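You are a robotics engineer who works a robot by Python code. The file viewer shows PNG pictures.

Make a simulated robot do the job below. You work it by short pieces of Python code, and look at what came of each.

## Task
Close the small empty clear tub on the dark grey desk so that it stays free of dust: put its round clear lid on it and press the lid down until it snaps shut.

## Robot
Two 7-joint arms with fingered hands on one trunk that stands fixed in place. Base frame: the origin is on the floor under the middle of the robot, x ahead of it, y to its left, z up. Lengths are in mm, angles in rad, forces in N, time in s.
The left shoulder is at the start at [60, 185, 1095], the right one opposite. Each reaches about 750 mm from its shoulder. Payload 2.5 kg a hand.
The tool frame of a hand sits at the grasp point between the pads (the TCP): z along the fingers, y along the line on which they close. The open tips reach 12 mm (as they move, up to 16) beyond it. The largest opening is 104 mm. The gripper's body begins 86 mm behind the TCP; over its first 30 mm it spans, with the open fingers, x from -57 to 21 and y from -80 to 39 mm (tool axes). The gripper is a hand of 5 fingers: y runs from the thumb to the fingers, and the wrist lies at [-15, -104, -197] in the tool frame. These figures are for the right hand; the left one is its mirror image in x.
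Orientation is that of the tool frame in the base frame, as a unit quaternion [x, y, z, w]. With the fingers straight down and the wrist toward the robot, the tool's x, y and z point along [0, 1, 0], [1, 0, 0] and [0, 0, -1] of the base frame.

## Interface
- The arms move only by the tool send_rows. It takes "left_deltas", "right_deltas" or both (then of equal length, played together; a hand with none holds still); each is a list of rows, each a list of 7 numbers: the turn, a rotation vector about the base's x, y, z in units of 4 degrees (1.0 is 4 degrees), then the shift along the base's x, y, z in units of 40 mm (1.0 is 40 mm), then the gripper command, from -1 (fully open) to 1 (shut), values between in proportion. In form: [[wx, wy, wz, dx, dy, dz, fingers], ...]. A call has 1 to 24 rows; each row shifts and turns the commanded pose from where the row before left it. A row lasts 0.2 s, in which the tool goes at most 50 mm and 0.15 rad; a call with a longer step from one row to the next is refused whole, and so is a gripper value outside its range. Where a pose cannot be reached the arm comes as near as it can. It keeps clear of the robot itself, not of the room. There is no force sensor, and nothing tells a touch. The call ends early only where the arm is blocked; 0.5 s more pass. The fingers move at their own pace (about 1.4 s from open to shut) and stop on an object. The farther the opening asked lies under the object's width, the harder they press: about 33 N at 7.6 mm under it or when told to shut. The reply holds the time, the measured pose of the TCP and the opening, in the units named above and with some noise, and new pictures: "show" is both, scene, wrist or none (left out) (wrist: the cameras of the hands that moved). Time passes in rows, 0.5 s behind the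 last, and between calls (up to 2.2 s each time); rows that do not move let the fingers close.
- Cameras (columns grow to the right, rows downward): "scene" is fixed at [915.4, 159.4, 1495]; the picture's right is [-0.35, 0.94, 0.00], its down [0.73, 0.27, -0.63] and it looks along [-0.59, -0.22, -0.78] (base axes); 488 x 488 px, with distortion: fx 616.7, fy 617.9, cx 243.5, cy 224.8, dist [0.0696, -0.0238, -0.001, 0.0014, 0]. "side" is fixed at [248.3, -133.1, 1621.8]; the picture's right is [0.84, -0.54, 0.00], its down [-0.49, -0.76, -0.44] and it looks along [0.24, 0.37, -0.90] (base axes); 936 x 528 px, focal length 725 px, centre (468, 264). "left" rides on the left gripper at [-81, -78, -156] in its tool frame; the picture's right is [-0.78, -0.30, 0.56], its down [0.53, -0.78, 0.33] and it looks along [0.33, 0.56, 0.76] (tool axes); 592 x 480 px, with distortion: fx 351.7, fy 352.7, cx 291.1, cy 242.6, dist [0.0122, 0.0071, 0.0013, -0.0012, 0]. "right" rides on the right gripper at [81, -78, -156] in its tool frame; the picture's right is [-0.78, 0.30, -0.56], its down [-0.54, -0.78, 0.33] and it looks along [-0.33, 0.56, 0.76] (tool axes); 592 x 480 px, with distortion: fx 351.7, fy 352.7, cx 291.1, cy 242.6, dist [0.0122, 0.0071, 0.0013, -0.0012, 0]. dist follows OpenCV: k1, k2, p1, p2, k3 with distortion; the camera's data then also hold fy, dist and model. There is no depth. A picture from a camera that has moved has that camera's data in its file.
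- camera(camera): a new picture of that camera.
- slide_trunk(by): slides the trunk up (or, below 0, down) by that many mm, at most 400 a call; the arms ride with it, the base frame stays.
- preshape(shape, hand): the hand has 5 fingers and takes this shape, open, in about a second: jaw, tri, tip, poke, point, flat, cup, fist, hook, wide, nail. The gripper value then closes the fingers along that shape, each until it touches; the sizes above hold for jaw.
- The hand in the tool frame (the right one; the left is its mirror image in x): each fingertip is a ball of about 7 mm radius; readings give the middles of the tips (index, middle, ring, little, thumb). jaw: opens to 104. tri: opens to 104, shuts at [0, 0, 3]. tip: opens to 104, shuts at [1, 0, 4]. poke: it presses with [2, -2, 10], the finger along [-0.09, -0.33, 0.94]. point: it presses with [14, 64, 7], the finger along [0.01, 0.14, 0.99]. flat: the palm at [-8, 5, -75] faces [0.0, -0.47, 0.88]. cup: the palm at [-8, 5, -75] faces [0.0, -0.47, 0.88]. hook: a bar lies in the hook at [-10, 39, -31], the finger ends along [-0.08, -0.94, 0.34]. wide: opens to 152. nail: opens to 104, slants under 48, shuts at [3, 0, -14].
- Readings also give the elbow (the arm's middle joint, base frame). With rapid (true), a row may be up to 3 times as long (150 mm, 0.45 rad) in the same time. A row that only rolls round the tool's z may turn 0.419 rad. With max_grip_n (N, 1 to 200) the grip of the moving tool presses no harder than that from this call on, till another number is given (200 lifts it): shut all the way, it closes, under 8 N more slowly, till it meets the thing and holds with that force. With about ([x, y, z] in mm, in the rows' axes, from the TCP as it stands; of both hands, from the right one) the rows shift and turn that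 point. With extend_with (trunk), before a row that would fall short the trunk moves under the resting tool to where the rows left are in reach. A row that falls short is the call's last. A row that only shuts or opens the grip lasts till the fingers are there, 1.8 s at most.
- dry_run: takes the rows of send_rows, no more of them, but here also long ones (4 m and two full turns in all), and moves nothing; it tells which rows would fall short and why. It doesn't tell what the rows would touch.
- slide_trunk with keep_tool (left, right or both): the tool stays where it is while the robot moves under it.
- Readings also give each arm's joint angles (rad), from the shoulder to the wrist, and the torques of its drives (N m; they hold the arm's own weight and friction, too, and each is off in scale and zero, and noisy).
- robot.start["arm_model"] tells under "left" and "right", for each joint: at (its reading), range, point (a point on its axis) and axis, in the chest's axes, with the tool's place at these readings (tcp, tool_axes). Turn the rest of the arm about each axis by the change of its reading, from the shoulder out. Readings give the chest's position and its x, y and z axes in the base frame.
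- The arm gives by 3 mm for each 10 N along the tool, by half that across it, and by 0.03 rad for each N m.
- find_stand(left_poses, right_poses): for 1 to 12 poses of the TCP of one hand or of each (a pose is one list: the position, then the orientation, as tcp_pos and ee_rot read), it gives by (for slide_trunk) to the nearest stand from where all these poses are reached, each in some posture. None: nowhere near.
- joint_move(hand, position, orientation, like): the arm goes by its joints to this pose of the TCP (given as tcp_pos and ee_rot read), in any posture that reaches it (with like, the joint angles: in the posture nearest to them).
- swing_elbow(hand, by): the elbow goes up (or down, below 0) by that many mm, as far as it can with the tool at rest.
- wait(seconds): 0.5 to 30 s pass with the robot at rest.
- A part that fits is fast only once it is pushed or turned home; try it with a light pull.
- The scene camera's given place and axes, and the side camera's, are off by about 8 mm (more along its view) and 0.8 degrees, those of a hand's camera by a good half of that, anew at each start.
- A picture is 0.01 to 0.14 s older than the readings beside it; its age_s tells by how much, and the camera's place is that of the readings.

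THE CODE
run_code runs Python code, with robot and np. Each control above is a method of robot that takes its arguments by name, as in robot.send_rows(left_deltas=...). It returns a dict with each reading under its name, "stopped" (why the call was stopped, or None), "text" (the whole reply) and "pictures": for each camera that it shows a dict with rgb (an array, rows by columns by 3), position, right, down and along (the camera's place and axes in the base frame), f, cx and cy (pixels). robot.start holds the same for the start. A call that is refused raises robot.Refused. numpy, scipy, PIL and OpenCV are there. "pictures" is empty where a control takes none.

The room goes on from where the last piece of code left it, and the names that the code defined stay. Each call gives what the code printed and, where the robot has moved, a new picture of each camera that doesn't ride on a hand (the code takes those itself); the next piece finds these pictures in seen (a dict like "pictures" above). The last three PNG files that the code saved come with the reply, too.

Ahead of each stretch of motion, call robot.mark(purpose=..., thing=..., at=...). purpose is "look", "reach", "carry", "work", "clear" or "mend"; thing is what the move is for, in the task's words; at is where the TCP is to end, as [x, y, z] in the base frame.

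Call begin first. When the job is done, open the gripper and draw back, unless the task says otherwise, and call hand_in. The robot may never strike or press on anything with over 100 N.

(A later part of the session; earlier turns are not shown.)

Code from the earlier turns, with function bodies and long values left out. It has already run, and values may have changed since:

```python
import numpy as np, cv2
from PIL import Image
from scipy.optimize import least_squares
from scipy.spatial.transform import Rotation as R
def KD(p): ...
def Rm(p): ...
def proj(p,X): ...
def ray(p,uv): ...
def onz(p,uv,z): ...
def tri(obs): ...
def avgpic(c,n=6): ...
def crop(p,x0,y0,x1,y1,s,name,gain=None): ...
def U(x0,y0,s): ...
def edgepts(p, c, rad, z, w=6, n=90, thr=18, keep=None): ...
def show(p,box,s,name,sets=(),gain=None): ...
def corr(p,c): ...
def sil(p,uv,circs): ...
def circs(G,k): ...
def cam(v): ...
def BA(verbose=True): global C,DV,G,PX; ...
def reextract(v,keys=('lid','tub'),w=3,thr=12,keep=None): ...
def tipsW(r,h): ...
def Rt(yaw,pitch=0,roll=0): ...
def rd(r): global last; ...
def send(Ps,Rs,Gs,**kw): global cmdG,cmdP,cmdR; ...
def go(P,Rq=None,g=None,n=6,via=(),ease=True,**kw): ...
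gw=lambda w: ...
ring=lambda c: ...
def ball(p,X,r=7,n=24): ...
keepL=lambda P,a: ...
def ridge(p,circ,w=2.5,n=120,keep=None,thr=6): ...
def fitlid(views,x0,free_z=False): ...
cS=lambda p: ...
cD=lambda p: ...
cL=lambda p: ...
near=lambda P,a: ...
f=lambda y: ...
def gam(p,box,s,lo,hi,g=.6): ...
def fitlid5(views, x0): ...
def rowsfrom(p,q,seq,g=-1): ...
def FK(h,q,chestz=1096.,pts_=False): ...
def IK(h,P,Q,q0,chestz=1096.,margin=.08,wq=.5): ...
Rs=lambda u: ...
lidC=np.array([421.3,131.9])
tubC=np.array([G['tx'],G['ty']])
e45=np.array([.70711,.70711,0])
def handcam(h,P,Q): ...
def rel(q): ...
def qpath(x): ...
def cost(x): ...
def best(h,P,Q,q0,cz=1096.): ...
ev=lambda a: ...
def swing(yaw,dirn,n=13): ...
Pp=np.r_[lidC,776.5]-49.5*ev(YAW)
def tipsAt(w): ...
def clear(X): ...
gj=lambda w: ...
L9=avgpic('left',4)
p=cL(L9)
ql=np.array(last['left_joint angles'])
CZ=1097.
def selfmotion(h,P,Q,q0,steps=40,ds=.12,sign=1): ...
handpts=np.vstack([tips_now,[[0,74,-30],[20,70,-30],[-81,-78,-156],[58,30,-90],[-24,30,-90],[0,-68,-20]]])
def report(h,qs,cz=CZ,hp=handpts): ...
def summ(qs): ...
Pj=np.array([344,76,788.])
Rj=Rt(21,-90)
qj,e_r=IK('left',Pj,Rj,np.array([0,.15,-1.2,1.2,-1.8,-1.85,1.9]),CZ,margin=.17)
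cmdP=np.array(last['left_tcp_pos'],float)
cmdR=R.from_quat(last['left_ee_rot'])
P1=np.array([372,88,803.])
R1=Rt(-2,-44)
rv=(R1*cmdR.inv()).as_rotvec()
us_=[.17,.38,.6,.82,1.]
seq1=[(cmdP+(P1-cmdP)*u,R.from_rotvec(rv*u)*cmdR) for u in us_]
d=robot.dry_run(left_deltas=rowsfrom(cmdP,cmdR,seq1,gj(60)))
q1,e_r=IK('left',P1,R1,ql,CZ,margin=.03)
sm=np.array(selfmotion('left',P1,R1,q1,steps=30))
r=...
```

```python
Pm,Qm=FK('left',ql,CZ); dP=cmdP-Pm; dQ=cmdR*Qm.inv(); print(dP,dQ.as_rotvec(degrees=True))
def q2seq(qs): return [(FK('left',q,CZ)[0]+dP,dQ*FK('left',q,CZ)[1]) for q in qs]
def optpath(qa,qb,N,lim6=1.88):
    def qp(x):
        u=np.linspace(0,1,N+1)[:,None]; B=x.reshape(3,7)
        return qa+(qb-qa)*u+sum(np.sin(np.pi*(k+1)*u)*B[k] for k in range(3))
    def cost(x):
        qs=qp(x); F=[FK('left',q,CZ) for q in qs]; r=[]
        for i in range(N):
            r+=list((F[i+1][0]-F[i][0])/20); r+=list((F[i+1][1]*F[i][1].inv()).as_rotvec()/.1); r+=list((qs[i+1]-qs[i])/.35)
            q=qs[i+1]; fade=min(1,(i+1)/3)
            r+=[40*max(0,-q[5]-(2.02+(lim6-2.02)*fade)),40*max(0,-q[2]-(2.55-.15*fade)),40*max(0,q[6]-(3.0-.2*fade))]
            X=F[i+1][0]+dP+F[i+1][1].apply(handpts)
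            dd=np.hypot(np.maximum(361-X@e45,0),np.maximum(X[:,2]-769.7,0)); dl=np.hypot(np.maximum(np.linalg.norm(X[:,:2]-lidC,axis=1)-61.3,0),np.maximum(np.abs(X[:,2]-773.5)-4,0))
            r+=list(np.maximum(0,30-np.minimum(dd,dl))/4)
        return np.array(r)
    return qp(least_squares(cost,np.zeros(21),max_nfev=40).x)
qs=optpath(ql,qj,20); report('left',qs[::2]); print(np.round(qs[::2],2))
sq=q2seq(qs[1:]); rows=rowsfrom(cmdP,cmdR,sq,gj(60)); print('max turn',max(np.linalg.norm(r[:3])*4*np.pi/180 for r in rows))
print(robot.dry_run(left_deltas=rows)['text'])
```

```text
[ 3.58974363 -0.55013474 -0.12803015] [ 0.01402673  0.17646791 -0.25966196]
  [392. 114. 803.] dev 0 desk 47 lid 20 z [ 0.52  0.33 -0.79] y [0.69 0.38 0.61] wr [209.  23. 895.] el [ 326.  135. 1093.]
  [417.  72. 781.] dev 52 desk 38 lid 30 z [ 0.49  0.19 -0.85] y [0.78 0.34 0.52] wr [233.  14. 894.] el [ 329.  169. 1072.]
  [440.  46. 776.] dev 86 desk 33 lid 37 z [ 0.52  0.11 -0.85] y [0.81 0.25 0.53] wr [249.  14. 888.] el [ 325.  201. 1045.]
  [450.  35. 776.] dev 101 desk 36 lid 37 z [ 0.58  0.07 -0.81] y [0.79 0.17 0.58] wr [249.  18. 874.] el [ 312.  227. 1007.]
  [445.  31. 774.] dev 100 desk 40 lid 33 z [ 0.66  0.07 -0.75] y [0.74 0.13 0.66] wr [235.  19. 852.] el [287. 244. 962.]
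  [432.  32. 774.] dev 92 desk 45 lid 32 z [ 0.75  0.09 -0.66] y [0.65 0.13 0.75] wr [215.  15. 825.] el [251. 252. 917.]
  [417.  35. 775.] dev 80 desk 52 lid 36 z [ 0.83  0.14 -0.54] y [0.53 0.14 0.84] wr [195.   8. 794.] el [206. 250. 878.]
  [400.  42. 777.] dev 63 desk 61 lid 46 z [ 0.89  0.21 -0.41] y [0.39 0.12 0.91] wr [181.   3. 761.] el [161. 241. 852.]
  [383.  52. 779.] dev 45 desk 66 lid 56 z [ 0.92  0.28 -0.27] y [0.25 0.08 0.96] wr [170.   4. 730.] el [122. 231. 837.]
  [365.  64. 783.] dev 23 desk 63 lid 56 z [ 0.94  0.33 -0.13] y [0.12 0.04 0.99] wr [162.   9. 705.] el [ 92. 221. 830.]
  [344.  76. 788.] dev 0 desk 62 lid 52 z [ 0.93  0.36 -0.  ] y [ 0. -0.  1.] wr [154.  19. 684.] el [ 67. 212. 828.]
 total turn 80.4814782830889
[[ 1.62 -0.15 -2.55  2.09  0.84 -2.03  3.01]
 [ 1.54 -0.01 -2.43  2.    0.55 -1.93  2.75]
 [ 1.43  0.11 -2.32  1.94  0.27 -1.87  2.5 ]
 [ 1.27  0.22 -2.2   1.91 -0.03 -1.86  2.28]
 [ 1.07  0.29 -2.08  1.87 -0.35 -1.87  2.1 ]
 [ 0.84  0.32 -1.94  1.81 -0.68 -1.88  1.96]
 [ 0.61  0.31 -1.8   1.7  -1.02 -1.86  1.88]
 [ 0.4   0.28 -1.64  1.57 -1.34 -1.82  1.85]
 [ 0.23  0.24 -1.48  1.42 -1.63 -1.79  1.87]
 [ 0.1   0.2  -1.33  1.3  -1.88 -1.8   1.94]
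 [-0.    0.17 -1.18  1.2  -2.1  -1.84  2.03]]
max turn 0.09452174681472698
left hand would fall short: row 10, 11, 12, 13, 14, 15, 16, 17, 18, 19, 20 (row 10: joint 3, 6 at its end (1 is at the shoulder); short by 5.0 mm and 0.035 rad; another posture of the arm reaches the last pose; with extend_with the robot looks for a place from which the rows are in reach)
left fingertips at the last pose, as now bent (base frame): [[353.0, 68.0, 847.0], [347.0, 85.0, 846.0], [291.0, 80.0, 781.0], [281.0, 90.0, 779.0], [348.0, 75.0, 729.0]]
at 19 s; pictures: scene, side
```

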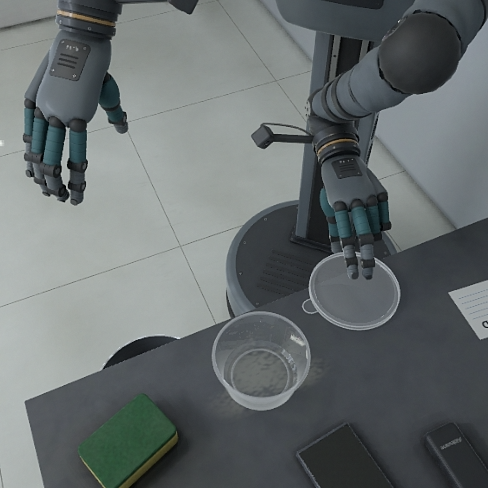

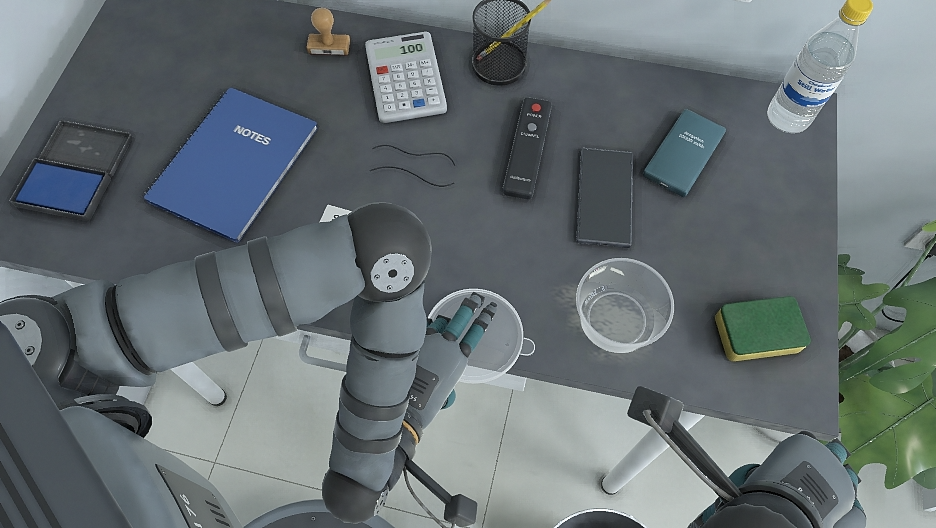

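```python
R1=q2seq([qs[6]])[0][1]
for P1 in ([453,35,790],[440,40,792],[430,45,792],[420,50,792]):
    P1=np.array(P1,float)
    q1,e_r=IK('left',P1-dP,R1,qs[2],CZ,margin=.03); sm=np.array(selfmotion('left',P1-dP,R1,q1,steps=36))
    rv=(R1*cmdR.inv()).as_rotvec(); us_=[.15,.4,.65,.87,1.]
    seq1=[(cmdP+(P1-cmdP)*u,R.from_rotvec(rv*u)*cmdR) for u in us_]
    print(P1,np.round(q1,2),'min j6',sm[:,5].min().round(2),np.degrees(np.linalg.norm(rv)).round(),robot.dry_run(left_deltas=rowsfrom(cmdP,cmdR,seq1,gj(60)))['text'][:150])
    if P1[0]==440:
        for q in sm[::3]: print('   ',np.round(q,2),np.round(FK('left',q,CZ,True)[2][3]))
```

```text
[453.  35. 790.] [ 1.6  -0.06 -2.52  1.96  0.38 -1.79  2.7 ] min j6 -1.87 20.0 every row is in reach
left fingertips at the last pose, as now bent (base frame): [[502.0, 36.0, 822.0], [499.0, 54.0, 820.0], [413.0, 54.0, 825.0], [
[440.  40. 792.] [ 1.6  -0.06 -2.52  2.01  0.38 -1.84  2.73] min j6 -1.92 20.0 every row is in reach
left fingertips at the last pose, as now bent (base frame): [[489.0, 41.0, 824.0], [486.0, 59.0, 822.0], [400.0, 59.0, 827.0], [
    [ 1.6  -0.06 -2.52  2.01  0.38 -1.84  2.73] [ 329.  158. 1089.]
    [ 1.48  0.09 -2.39  2.01  0.21 -1.89  2.53] [ 328.  195. 1058.]
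    [ 1.34  0.21 -2.24  2.01  0.03 -1.92  2.32] [ 318.  227. 1025.]
    [ 1.19  0.31 -2.08  2.01 -0.15 -1.91  2.13] [300. 251. 991.]
    [ 1.02  0.38 -1.9   2.01 -0.31 -1.86  1.94] [276. 268. 957.]
    [ 0.84  0.42 -1.71  2.01 -0.46 -1.8   1.77] [248. 278. 925.]
    [ 0.65  0.43 -1.51  2.01 -0.6  -1.7   1.6 ] [214. 279. 895.]
    [ 0.46  0.4  -1.31  2.01 -0.72 -1.59  1.46] [177. 272. 869.]
    [ 0.27  0.33 -1.11  2.01 -0.82 -1.45  1.31] [138. 256. 848.]
    [ 0.09  0.23 -0.92  2.01 -0.92 -1.29  1.18] [ 97. 231. 833.]
    [-0.06  0.09 -0.75  2.01 -1.   -1.11  1.04] [ 57. 195. 826.]
    [-0.2  -0.08 -0.6   2.01 -1.05 -0.92  0.9 ] [ 23. 152. 831.]
[430.  45. 792.] [ 1.59 -0.06 -2.53  2.05  0.38 -1.87  2.75] min j6 -1.95 20.0 every row is in reach
left fingertips at the last pose, as now bent (base frame): [[479.0, 46.0, 824.0], [476.0, 64.0, 822.0], [390.0, 64.0, 827.0], [
[420.  50. 792.] [ 1.58 -0.05 -2.54  2.09  0.37 -1.92  2.76] min j6 -1.99 20.0 every row is in reach
left fingertips at the last pose, as now bent (base frame): [[469.0, 51.0, 824.0], [466.0, 68.0, 822.0], [380.0, 69.0, 827.0], [
at 19 s; pictures: scene, side
```

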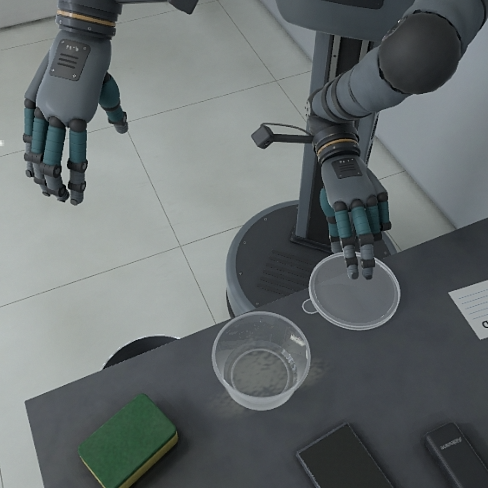

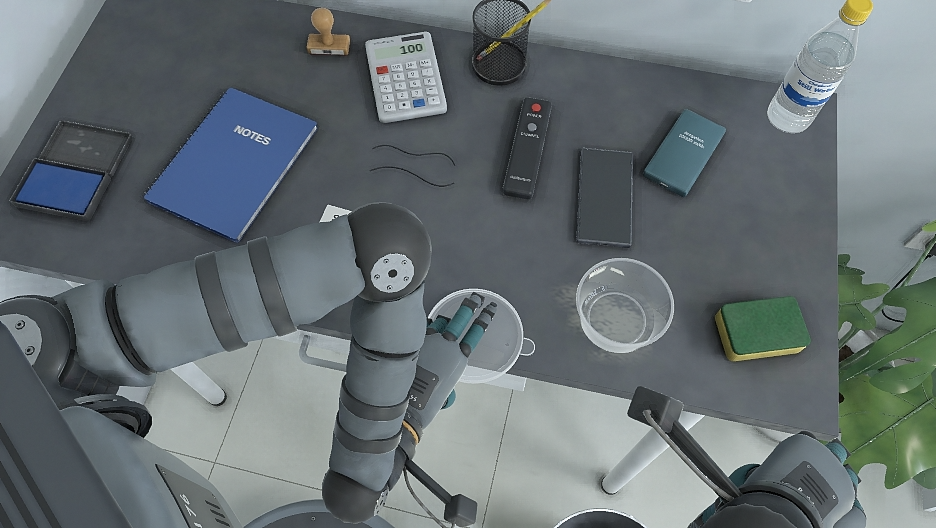

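```python
P1=np.array([445,38,792.]); us_=[.15,.4,.65,.87,1.]
seq1=[(cmdP+(P1-cmdP)*u+np.array([-8,-8,0])*np.sin(np.pi*u),R.from_rotvec(rv*u)*cmdR) for u in us_]
d=robot.dry_run(left_deltas=rowsfrom(cmdP,cmdR,seq1,-1.)); print(d['text'][:200])
if 'every row' in d['text']:
    robot.mark(purpose='mend',thing='round clear lid',at=[445,38,792])
    r=send([s_[0] for s_ in seq1],[s_[1] for s_ in seq1],[-1.]*5); print(r['left_elbow'],'out of reach' in r['text'])
    if 'out of reach' not in r['text']:
        r=robot.swing_elbow(hand='left',by=float(850-r['left_elbow'][2])); rd(r); print(r['left_elbow']); print([l for l in r['text'].split('\n') if 'right_' not in l and 'left_' not in l])
```

```text
every row is in reach
left fingertips at the last pose, as now bent (base frame): [[494.0, 39.0, 824.0], [491.0, 57.0, 822.0], [405.0, 57.0, 827.0], [398.0, 68.0, 831.0], [398.0, 28.0, 756.0]]
t 20.5 stopped None tcp [444.1, 38.8, 792.1] cmd [445.  38. 792.] rot err deg [-0.03  0.15  0.16] w 98.0
 tips tool [[-9.3, 59.1, 2.6], [9.2, 58.4, 3.8], [24.8, -6.5, -55.2], [36.5, -7.6, -61.3], [-0.4, -59.4, 0.8]]
 tips base [[494.4, 39.6, 824.6], [491.3, 57.7, 822.5], [402.7, 58.1, 832.3], [396.3, 69.0, 836.2], [397.2, 28.7, 757.0]]
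 q [1.621, -0.049, -2.505, 2.016, 0.389, -1.829, 2.712] tau [12.07, -0.54, 1.65, 0.15, -0.47, -1.28, -0.02] chest [4.6, -1.3, 1091.6]
[329.3, 159.8, 1090.9] False
t 23.1 stopped None tcp [445.0, 38.6, 791.7] cmd [445.  38. 792.] rot err deg [-0.03  0.15  0.16] w 98.0
 tips tool [[-9.3, 59.1, 2.6], [9.2, 58.4, 3.8], [24.8, -6.5, -55.2], [36.5, -7.6, -61.3], [-0.4, -59.4, 0.8]]
 tips base [[495.3, 39.4, 824.2], [492.2, 57.5, 822.1], [403.6, 57.9, 831.9], [397.2, 68.8, 835.8], [398.1, 28.5, 756.6]]
 q [0.314, 0.335, -1.134, 1.998, -0.796, -1.475, 1.332] tau [8.84, -0.75, 1.59, 5.9, -1.05, 0.38, -0.02] chest [4.5, -2.3, 1094.9]
[146.2, 257.2, 851.1]
['time: 23.1', 'trunk travel left (down, up): [-650.0, 200.0]', 'chest position: [4.5, -2.3, 1094.9]', 'chest axes: [[1.0, 0.0, -0.0034], [0.0, 1.0, 0.0009], [0.0034, -0.0009, 1.0]]']
at 23 s; pictures: scene, side
```

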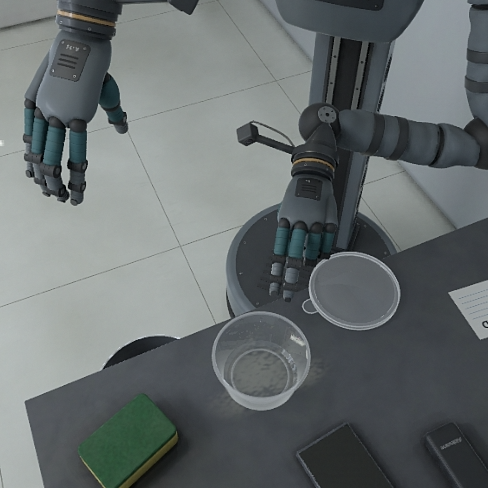

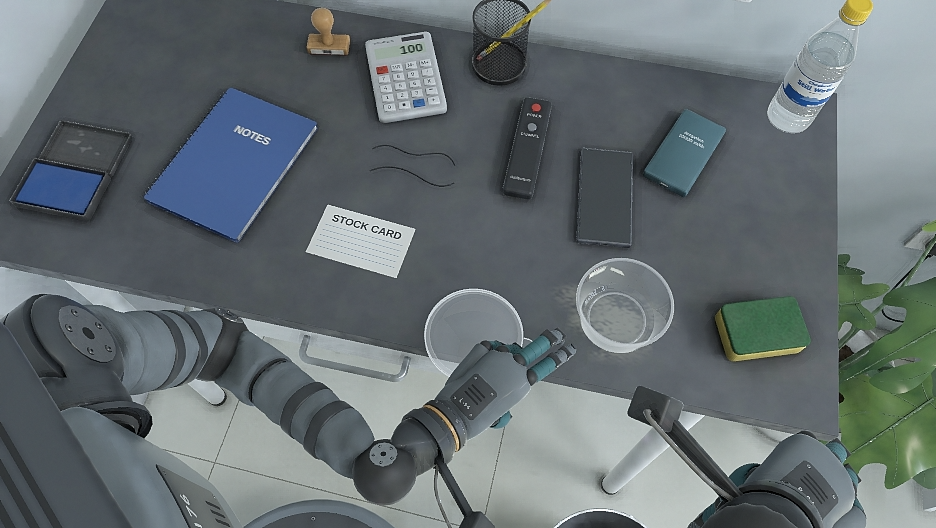

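```python
YAW=24; Rp=Rt(YAW,-90); Pp=np.r_[lidC,776.6]-49.5*ev(27)
Pn=Pp-10*ev(YAW)
n=13; rv=(Rp*cmdR.inv()).as_rotvec(); t=np.arange(1,n+1)/n; u=.5*(1-np.cos(np.pi*t))/2+.5*t
ur_=np.clip(u*1.15,0,1); ur_=ur_-.04*np.sin(np.pi*ur_**3)*0
cp=[cmdP,cmdP+[-50,-5,0],Pn-60*ev(YAW)+[0,-10,2],Pn+[.8,0,.5]]
from math import comb
seq2=[(sum(comb(3,i)*(1-s_)**(3-i)*s_**i*cp[i] for i in range(4)),R.from_rotvec(rv*v)*cmdR) for s_,v in zip(u,ur_)]
ws=[104-(104-36)*np.clip((s_-.15)/.65,0,1) for s_ in u]
def tri_tips(w): return np.array([[-9,w/2+7,6],[9,w/2+7,7],[0,-w/2-7,6],[25,5,-28],[40,5,-35]])
for (P,Q),w in zip(seq2,ws): print(np.round(P),round(w),*clear(P+Q.apply(tri_tips(w))))
rows=rowsfrom(cmdP,cmdR,seq2,gj(36)); print(max(np.linalg.norm(r[:3])*4*np.pi/180 for r in rows))
more=[(Pp,Rp),(Pp+[0,0,50],Rp),(Pp+[20,-10,95],Rp),(np.r_[tubC,870]-48*ev(YAW),Rt(YAW,-82)),(np.r_[tubC,846]-48*ev(YAW),Rt(YAW,-78)),(np.r_[tubC,835]-100*ev(YAW),Rt(YAW,-78))]
d=robot.dry_run(left_deltas=rowsfrom(cmdP,cmdR,seq2+more,gj(36))); print(d['text'])
```

```text
[438.  38. 792.] 104 [64. 52. 42. 33. 37.] [47. 46. 53. 44. 47.]
[428.  38. 792.] 104 [61. 50. 44. 33. 36.] [50. 49. 58. 47. 49.]
[416.  39. 791.] 101 [57. 48. 46. 32. 34.] [52. 51. 62. 52. 53.]
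[402.  42. 790.] 92 [52. 44. 45. 33. 34.] [54. 51. 64. 58. 58.]
[388.  47. 788.] 83 [47. 41. 44. 35. 36.] [57. 53. 65. 64. 64.]
[374.  53. 786.] 73 [43. 38. 41. 38. 42.] [60. 55. 64. 69. 69.]
[362.  61. 784.] 62 [39. 34. 37. 43. 48.] [62. 56. 61. 72. 72.]
[354.  70. 782.] 52 [35. 31. 32. 46. 52.] [61. 55. 56. 72. 72.]
[350.  78. 780.] 42 [29. 26. 24. 46. 54.] [57. 51. 49. 68. 69.]
[351.  87. 779.] 36 [24. 22. 17. 43. 52.] [52. 46. 40. 62. 63.]
[356.  94. 778.] 36 [20. 19. 12. 37. 47.] [45. 40. 30. 54. 56.]
[362. 101. 777.] 36 [18. 18. 10. 29. 40.] [38. 34. 21. 46. 47.]
[369. 105. 777.] 36 [18. 18. 10. 22. 33.] [33. 29. 13. 38. 39.]
0.1116408425514267
every row is in reach
left fingertips at the last pose, as now bent (base frame): [[510.0, 10.0, 892.0], [503.0, 27.0, 891.0], [431.0, 12.0, 839.0], [420.0, 20.0, 840.0], [482.0, 6.0, 777.0]]
at 25 s; pictures: scene, side
```

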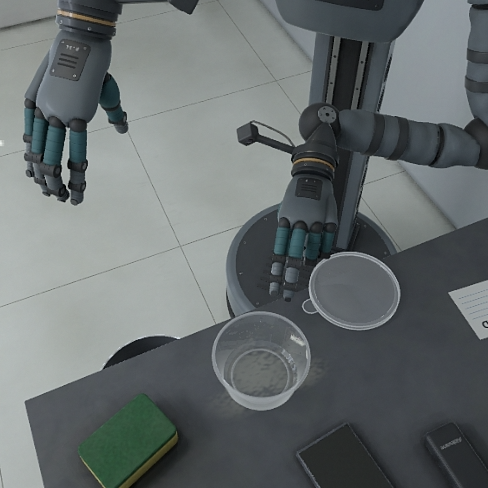

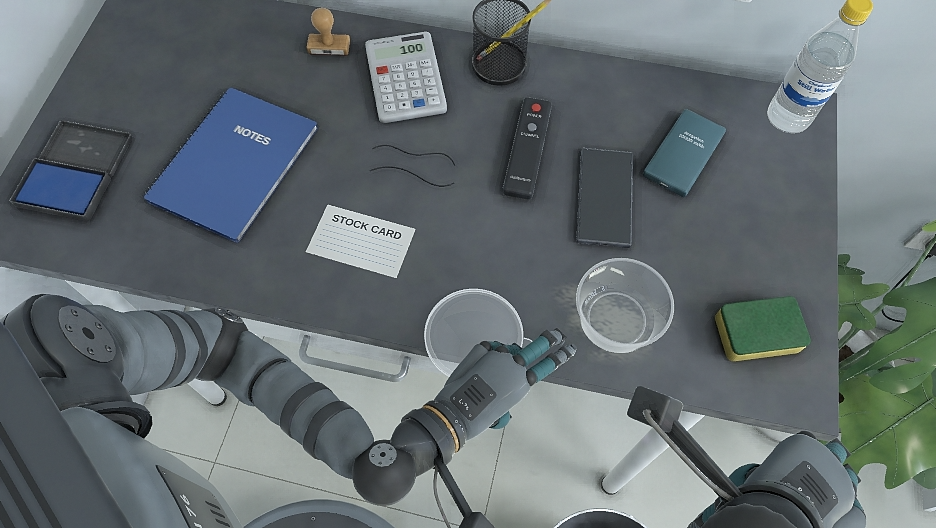

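```python
robot.mark(purpose='reach',thing='round clear lid',at=[float(round(v)) for v in Pp])
r=send([s_[0] for s_ in seq2],[s_[1] for s_ in seq2],[gj(w) for w in ws]); print(r['left_elbow'],[l for l in r['text'].split('\n') if 'reach' in l])
L9=avgpic('left',4); p=cL(L9); t9=tipsW(r,'left'); print(clear(t9), np.linalg.norm(t9[:,:2]-lidC,axis=1))
show(L9,(150,150,480,430),4,'a.png',[(proj(p,ring((*lidC,z,61.3))),(255,0,0)) for z in (770.5,776.8)]+[(ball(p,x,6.5),(0,255,0)) for x in t9[[0,1,4]]])
D9=avgpic('side',3); show(D9,(380,270,560,450),6,'b.png',[(ball(cD(D9),x,6.5),(0,255,0)) for x in t9[[0,1,4]]])
```

```text
t 28.4 stopped None tcp [367.8, 105.5, 777.2] cmd [368.9 105.4 777.1] rot err deg [-0.13 -0.2  -0.05] w 36.5
 tips tool [[-8.9, 25.0, 3.9], [9.4, 24.9, 4.1], [24.8, -6.6, -55.5], [35.8, -7.9, -61.8], [0.1, -26.0, 3.2]]
 tips base [[374.9, 99.0, 802.2], [367.6, 115.8, 802.1], [307.0, 105.6, 770.4], [296.8, 113.1, 769.0], [370.8, 106.8, 751.2]]
 q [0.072, 0.195, -1.197, 1.147, -1.988, -1.88, 2.07] tau [4.16, -1.28, 0.71, 5.38, -0.63, -0.47, -0.08] chest [3.0, -0.2, 1095.3]
[84.3, 216.8, 828.8] []
left pixel sd 2.5371157238393978 pos sd [0. 0. 0.]
(array([18., 18., 49., 58., 11.]), array([35., 31., 62., 64., 16.])) [ 56.88655779  56.01633324 117.24705017 125.8914772   56.40151781]
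side pixel sd 0.5741528628473016 pos sd [2.84217094e-14 0.00000000e+00 0.00000000e+00]
at 28 s; pictures: scene, side, a.png, b.png
```

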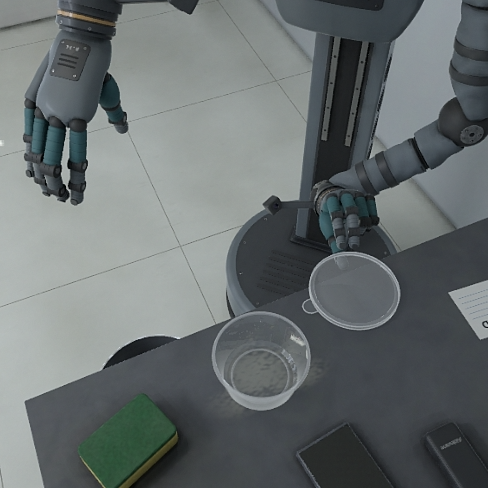

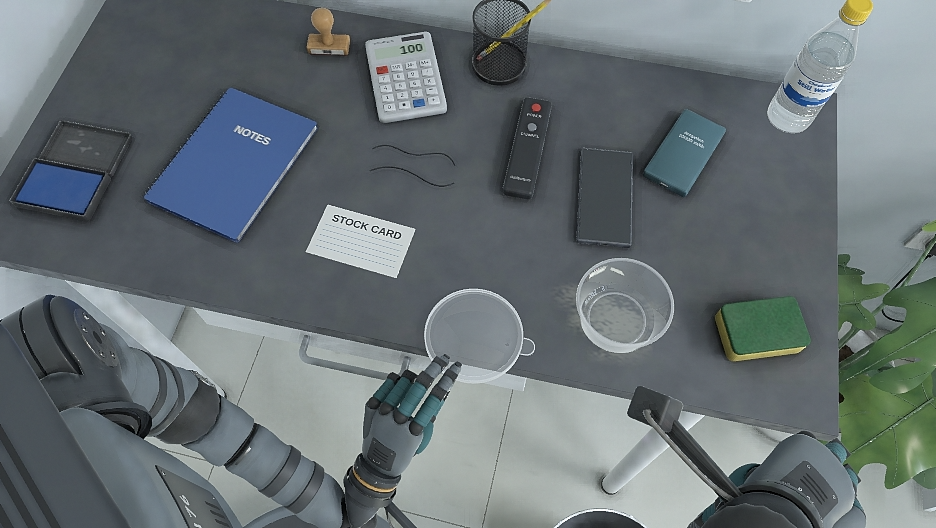

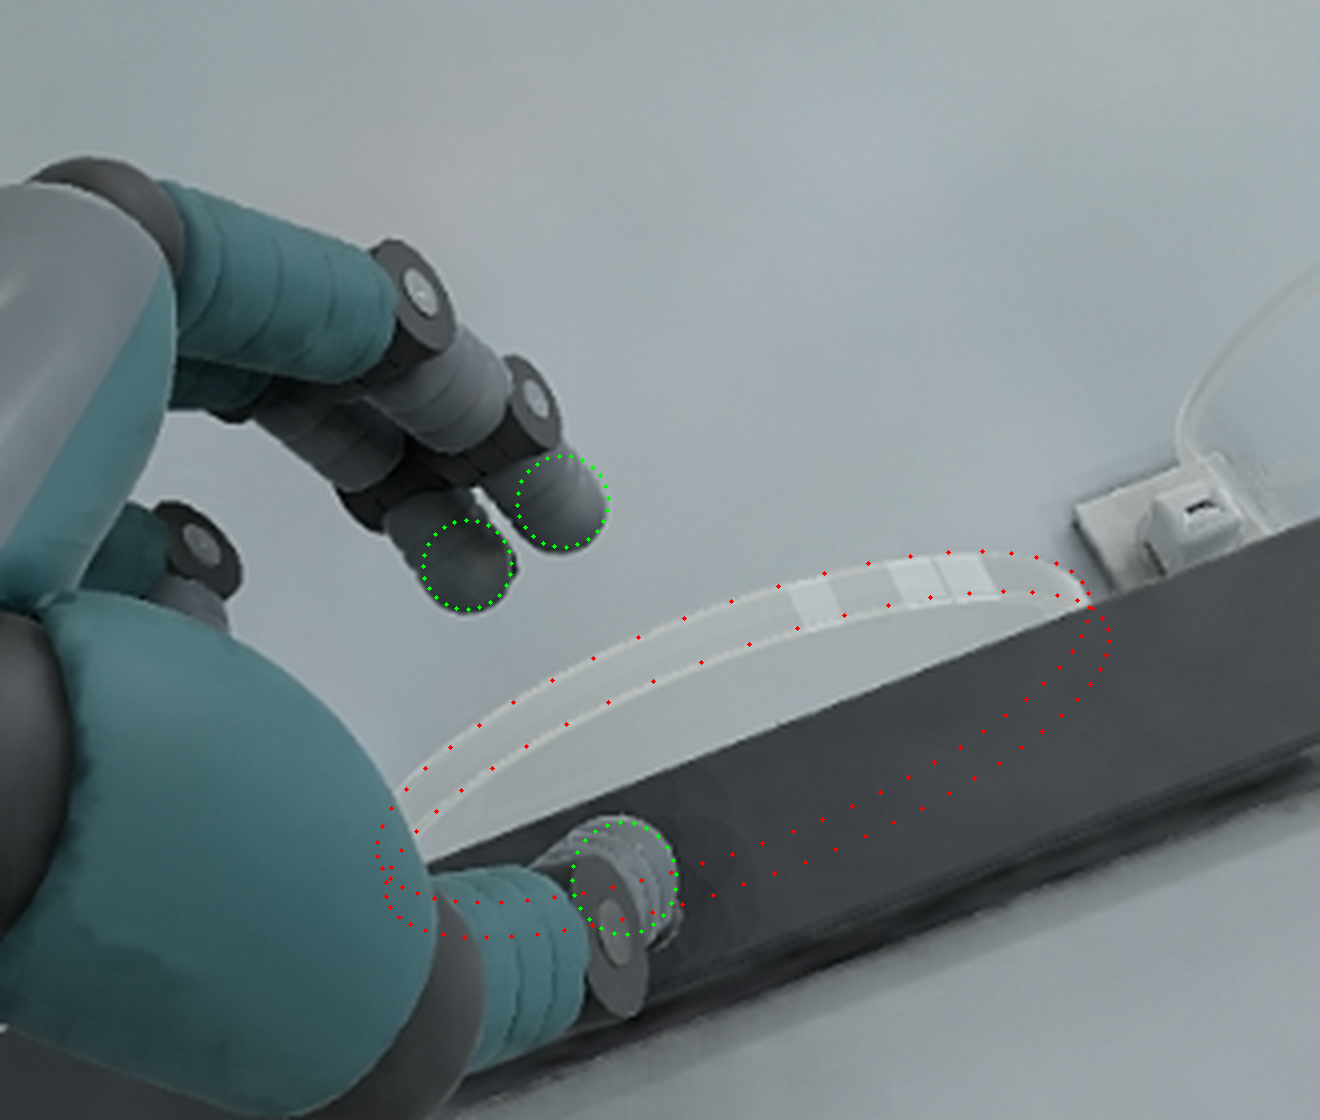

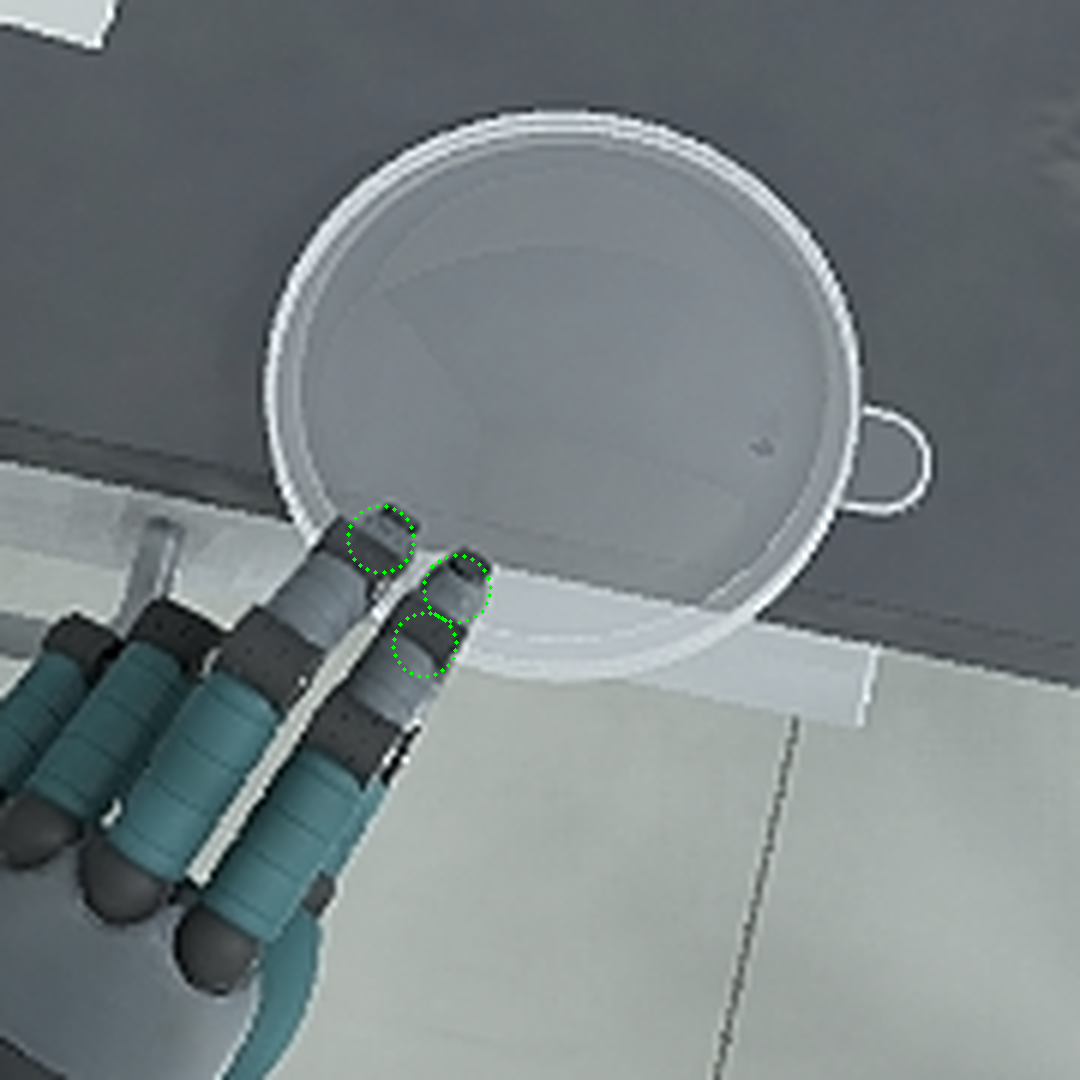

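```python
p0=cmdP.copy(); dv=9.8*ev(25.5)+[0,0,0.2]
r=send([p0+dv*.4,p0+dv*.85,p0+dv,p0+dv],[cmdR]*4,[gj(30),gj(24),gj(18),1.],max_grip_n=15); pinch=r
LA=avgpic('left',4); p=cL(LA); tA=tipsW(r,'left'); print(np.linalg.norm(tA[:,:2]-lidC,axis=1))
show(LA,(150,150,480,430),4,'a.png',[(proj(p,ring((*lidC,z,61.3))),(255,0,0)) for z in (770.5,776.8)])
SA=avgpic('scene',3); DA=avgpic('side',3)
print(fitlid5([(cS(SA),None),(cD(DA),None)],[*lidC,770.3,0,0])[:3])
```

```text
t 30.6 stopped None tcp [376.2, 108.9, 777.8] cmd [377.7 109.6 777.3] rot err deg [-0.04 -0.07 -0.05] w 1.7
 tips tool [[-8.0, 5.8, 3.8], [9.4, 5.6, 4.1], [24.8, -6.6, -57.6], [35.8, -7.9, -63.4], [0.6, -8.4, 2.9]]
 tips base [[382.9, 103.1, 783.6], [376.1, 119.2, 783.4], [313.5, 108.2, 771.1], [303.7, 115.9, 769.8], [378.6, 110.6, 769.4]]
 q [0.087, 0.201, -1.189, 1.141, -1.976, -1.866, 2.08] tau [5.19, -1.79, 0.76, 4.31, -0.54, -0.49, -0.02] chest [3.1, -0.2, 1095.3]
left pixel sd 6.273700648094285 pos sd [0. 0. 0.]
[ 47.96842035  46.93692346 110.37838977 118.65030029  47.69420691]
scene pixel sd 0.5472128758266139 pos sd [0. 0. 0.]
side pixel sd 0.5746013292931595 pos sd [2.84217094e-14 0.00000000e+00 0.00000000e+00]
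(array([4.2084e+02, 1.3178e+02, 7.7026e+02, 3.0000e-02, 4.5000e-01]), array([0.06, 0.05, 0.11, 0.17, 0.12]), np.float64(0.11215407018140762))
at 31 s; pictures: scene, side, a.png
```

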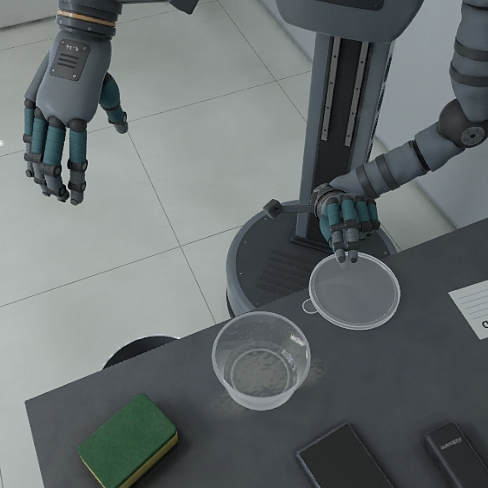

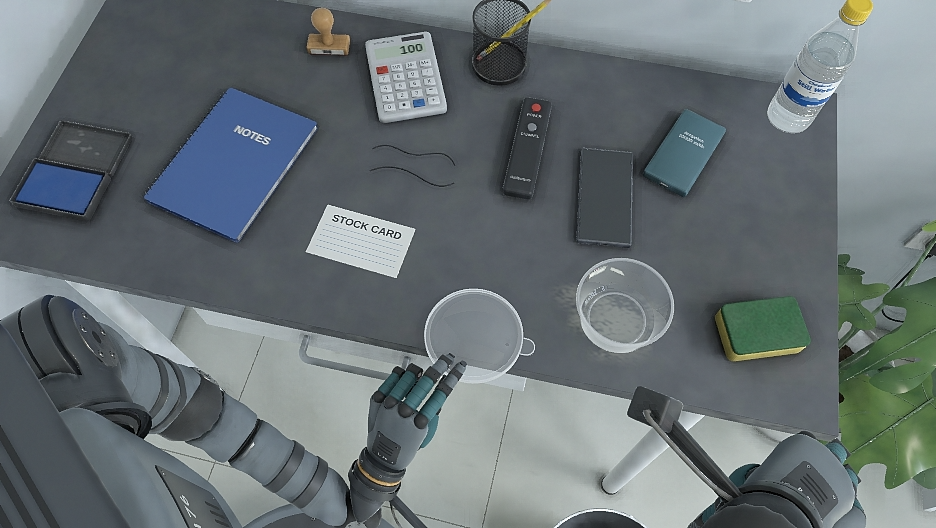

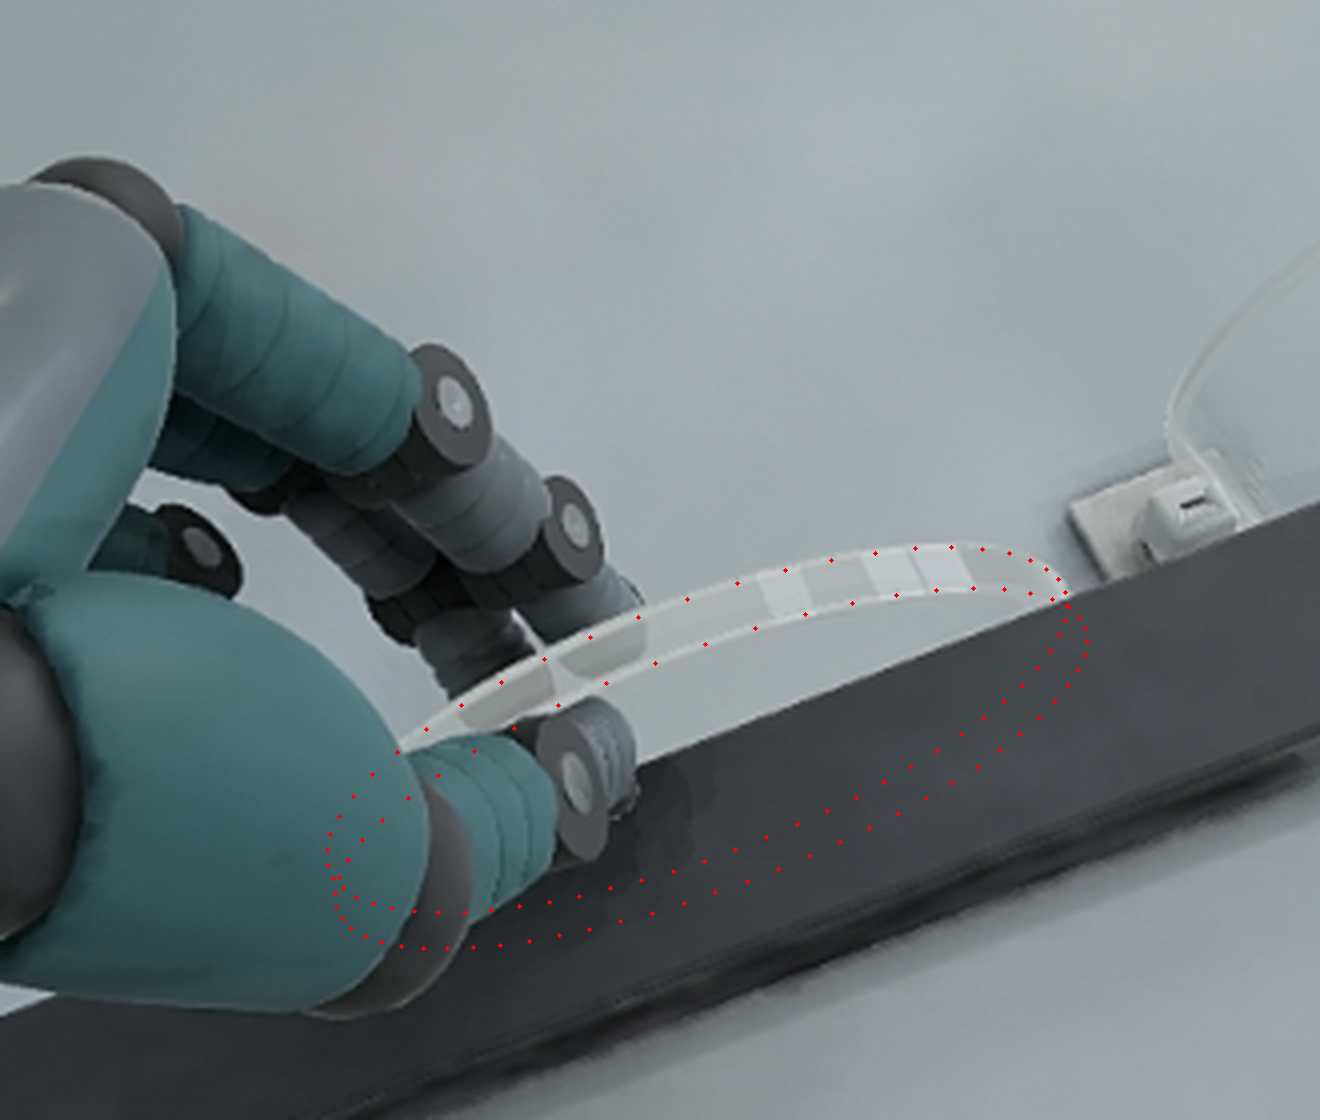

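```python
robot.mark(purpose='carry',thing='round clear lid',at=[540,33,847])
p0=cmdP.copy()
r=send([p0+d for d in ([0,0,4],[0,0,12],[2,0,24],[5,-1,37],[8,-2,46])],[cmdR]*5,[1.]*5); lift3=r
LB=avgpic('left',4); SB=avgpic('scene',3); DB=avgpic('side',3)
x=fitlid5([(cS(SB),None),(cD(DB),None)],[lidC[0]+8,lidC[1]-2,770.3+46,0,0]); print(x[:3])
def lidring(x,z,rad=61.3,n=60):
    a=np.linspace(0,2*np.pi,n,endpoint=False)
    return x[:3]+R.from_rotvec([x[3],x[4],0],degrees=True).apply(np.c_[rad*np.cos(a),rad*np.sin(a),np.full(n,z)])
p=cL(LB)
show(LB,(150,150,480,430),4,'a.png',[(proj(p,lidring(x[0],z)),(255,0,0)) for z in (0.2,6.5)])
Image.fromarray(np.hstack([show(SB,(295,220,425,350),6,None,[(proj(cS(SB),lidring(x[0],z)),(255,0,0)) for z in (0.2,6.5)]),show(DB,(420,255,550,385),6,None,[(proj(cD(DB),lidring(x[0],z)),(255,0,0)) for z in (0.2,6.5)])])).save('b.png')
```

```text
t 32.0 stopped None tcp [383.0, 105.8, 823.8] cmd [385.7 107.6 823.3] rot err deg [-0.18  0.02  0.08] w 1.0
 tips tool [[-8.2, 4.4, 3.3], [8.4, 4.1, 1.9], [25.3, -5.5, -64.9], [36.7, -5.7, -69.6], [-0.8, -8.6, 2.2]]
 tips base [[389.4, 99.7, 828.2], [381.3, 114.3, 827.9], [313.4, 102.4, 818.3], [304.5, 110.9, 818.1], [385.3, 105.9, 815.2]]
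 q [0.042, 0.271, -1.112, 1.419, -2.039, -1.728, 1.927] tau [5.38, -0.69, 0.91, 5.7, -0.77, -0.35, -0.05] chest [3.1, -0.1, 1095.3]
left pixel sd 2.215301761999199 pos sd [0. 0. 0.]
scene pixel sd 0.5480650714564164 pos sd [0. 0. 0.]
side pixel sd 0.5735236116656047 pos sd [2.84217094e-14 0.00000000e+00 0.00000000e+00]
(array([426.76, 128.37, 808.93,  -5.5 ,   5.38]), array([0.05, 0.04, 0.09, 0.14, 0.11]), np.float64(0.08870483183556065))
at 32 s; pictures: scene, side, a.png, b.png
```

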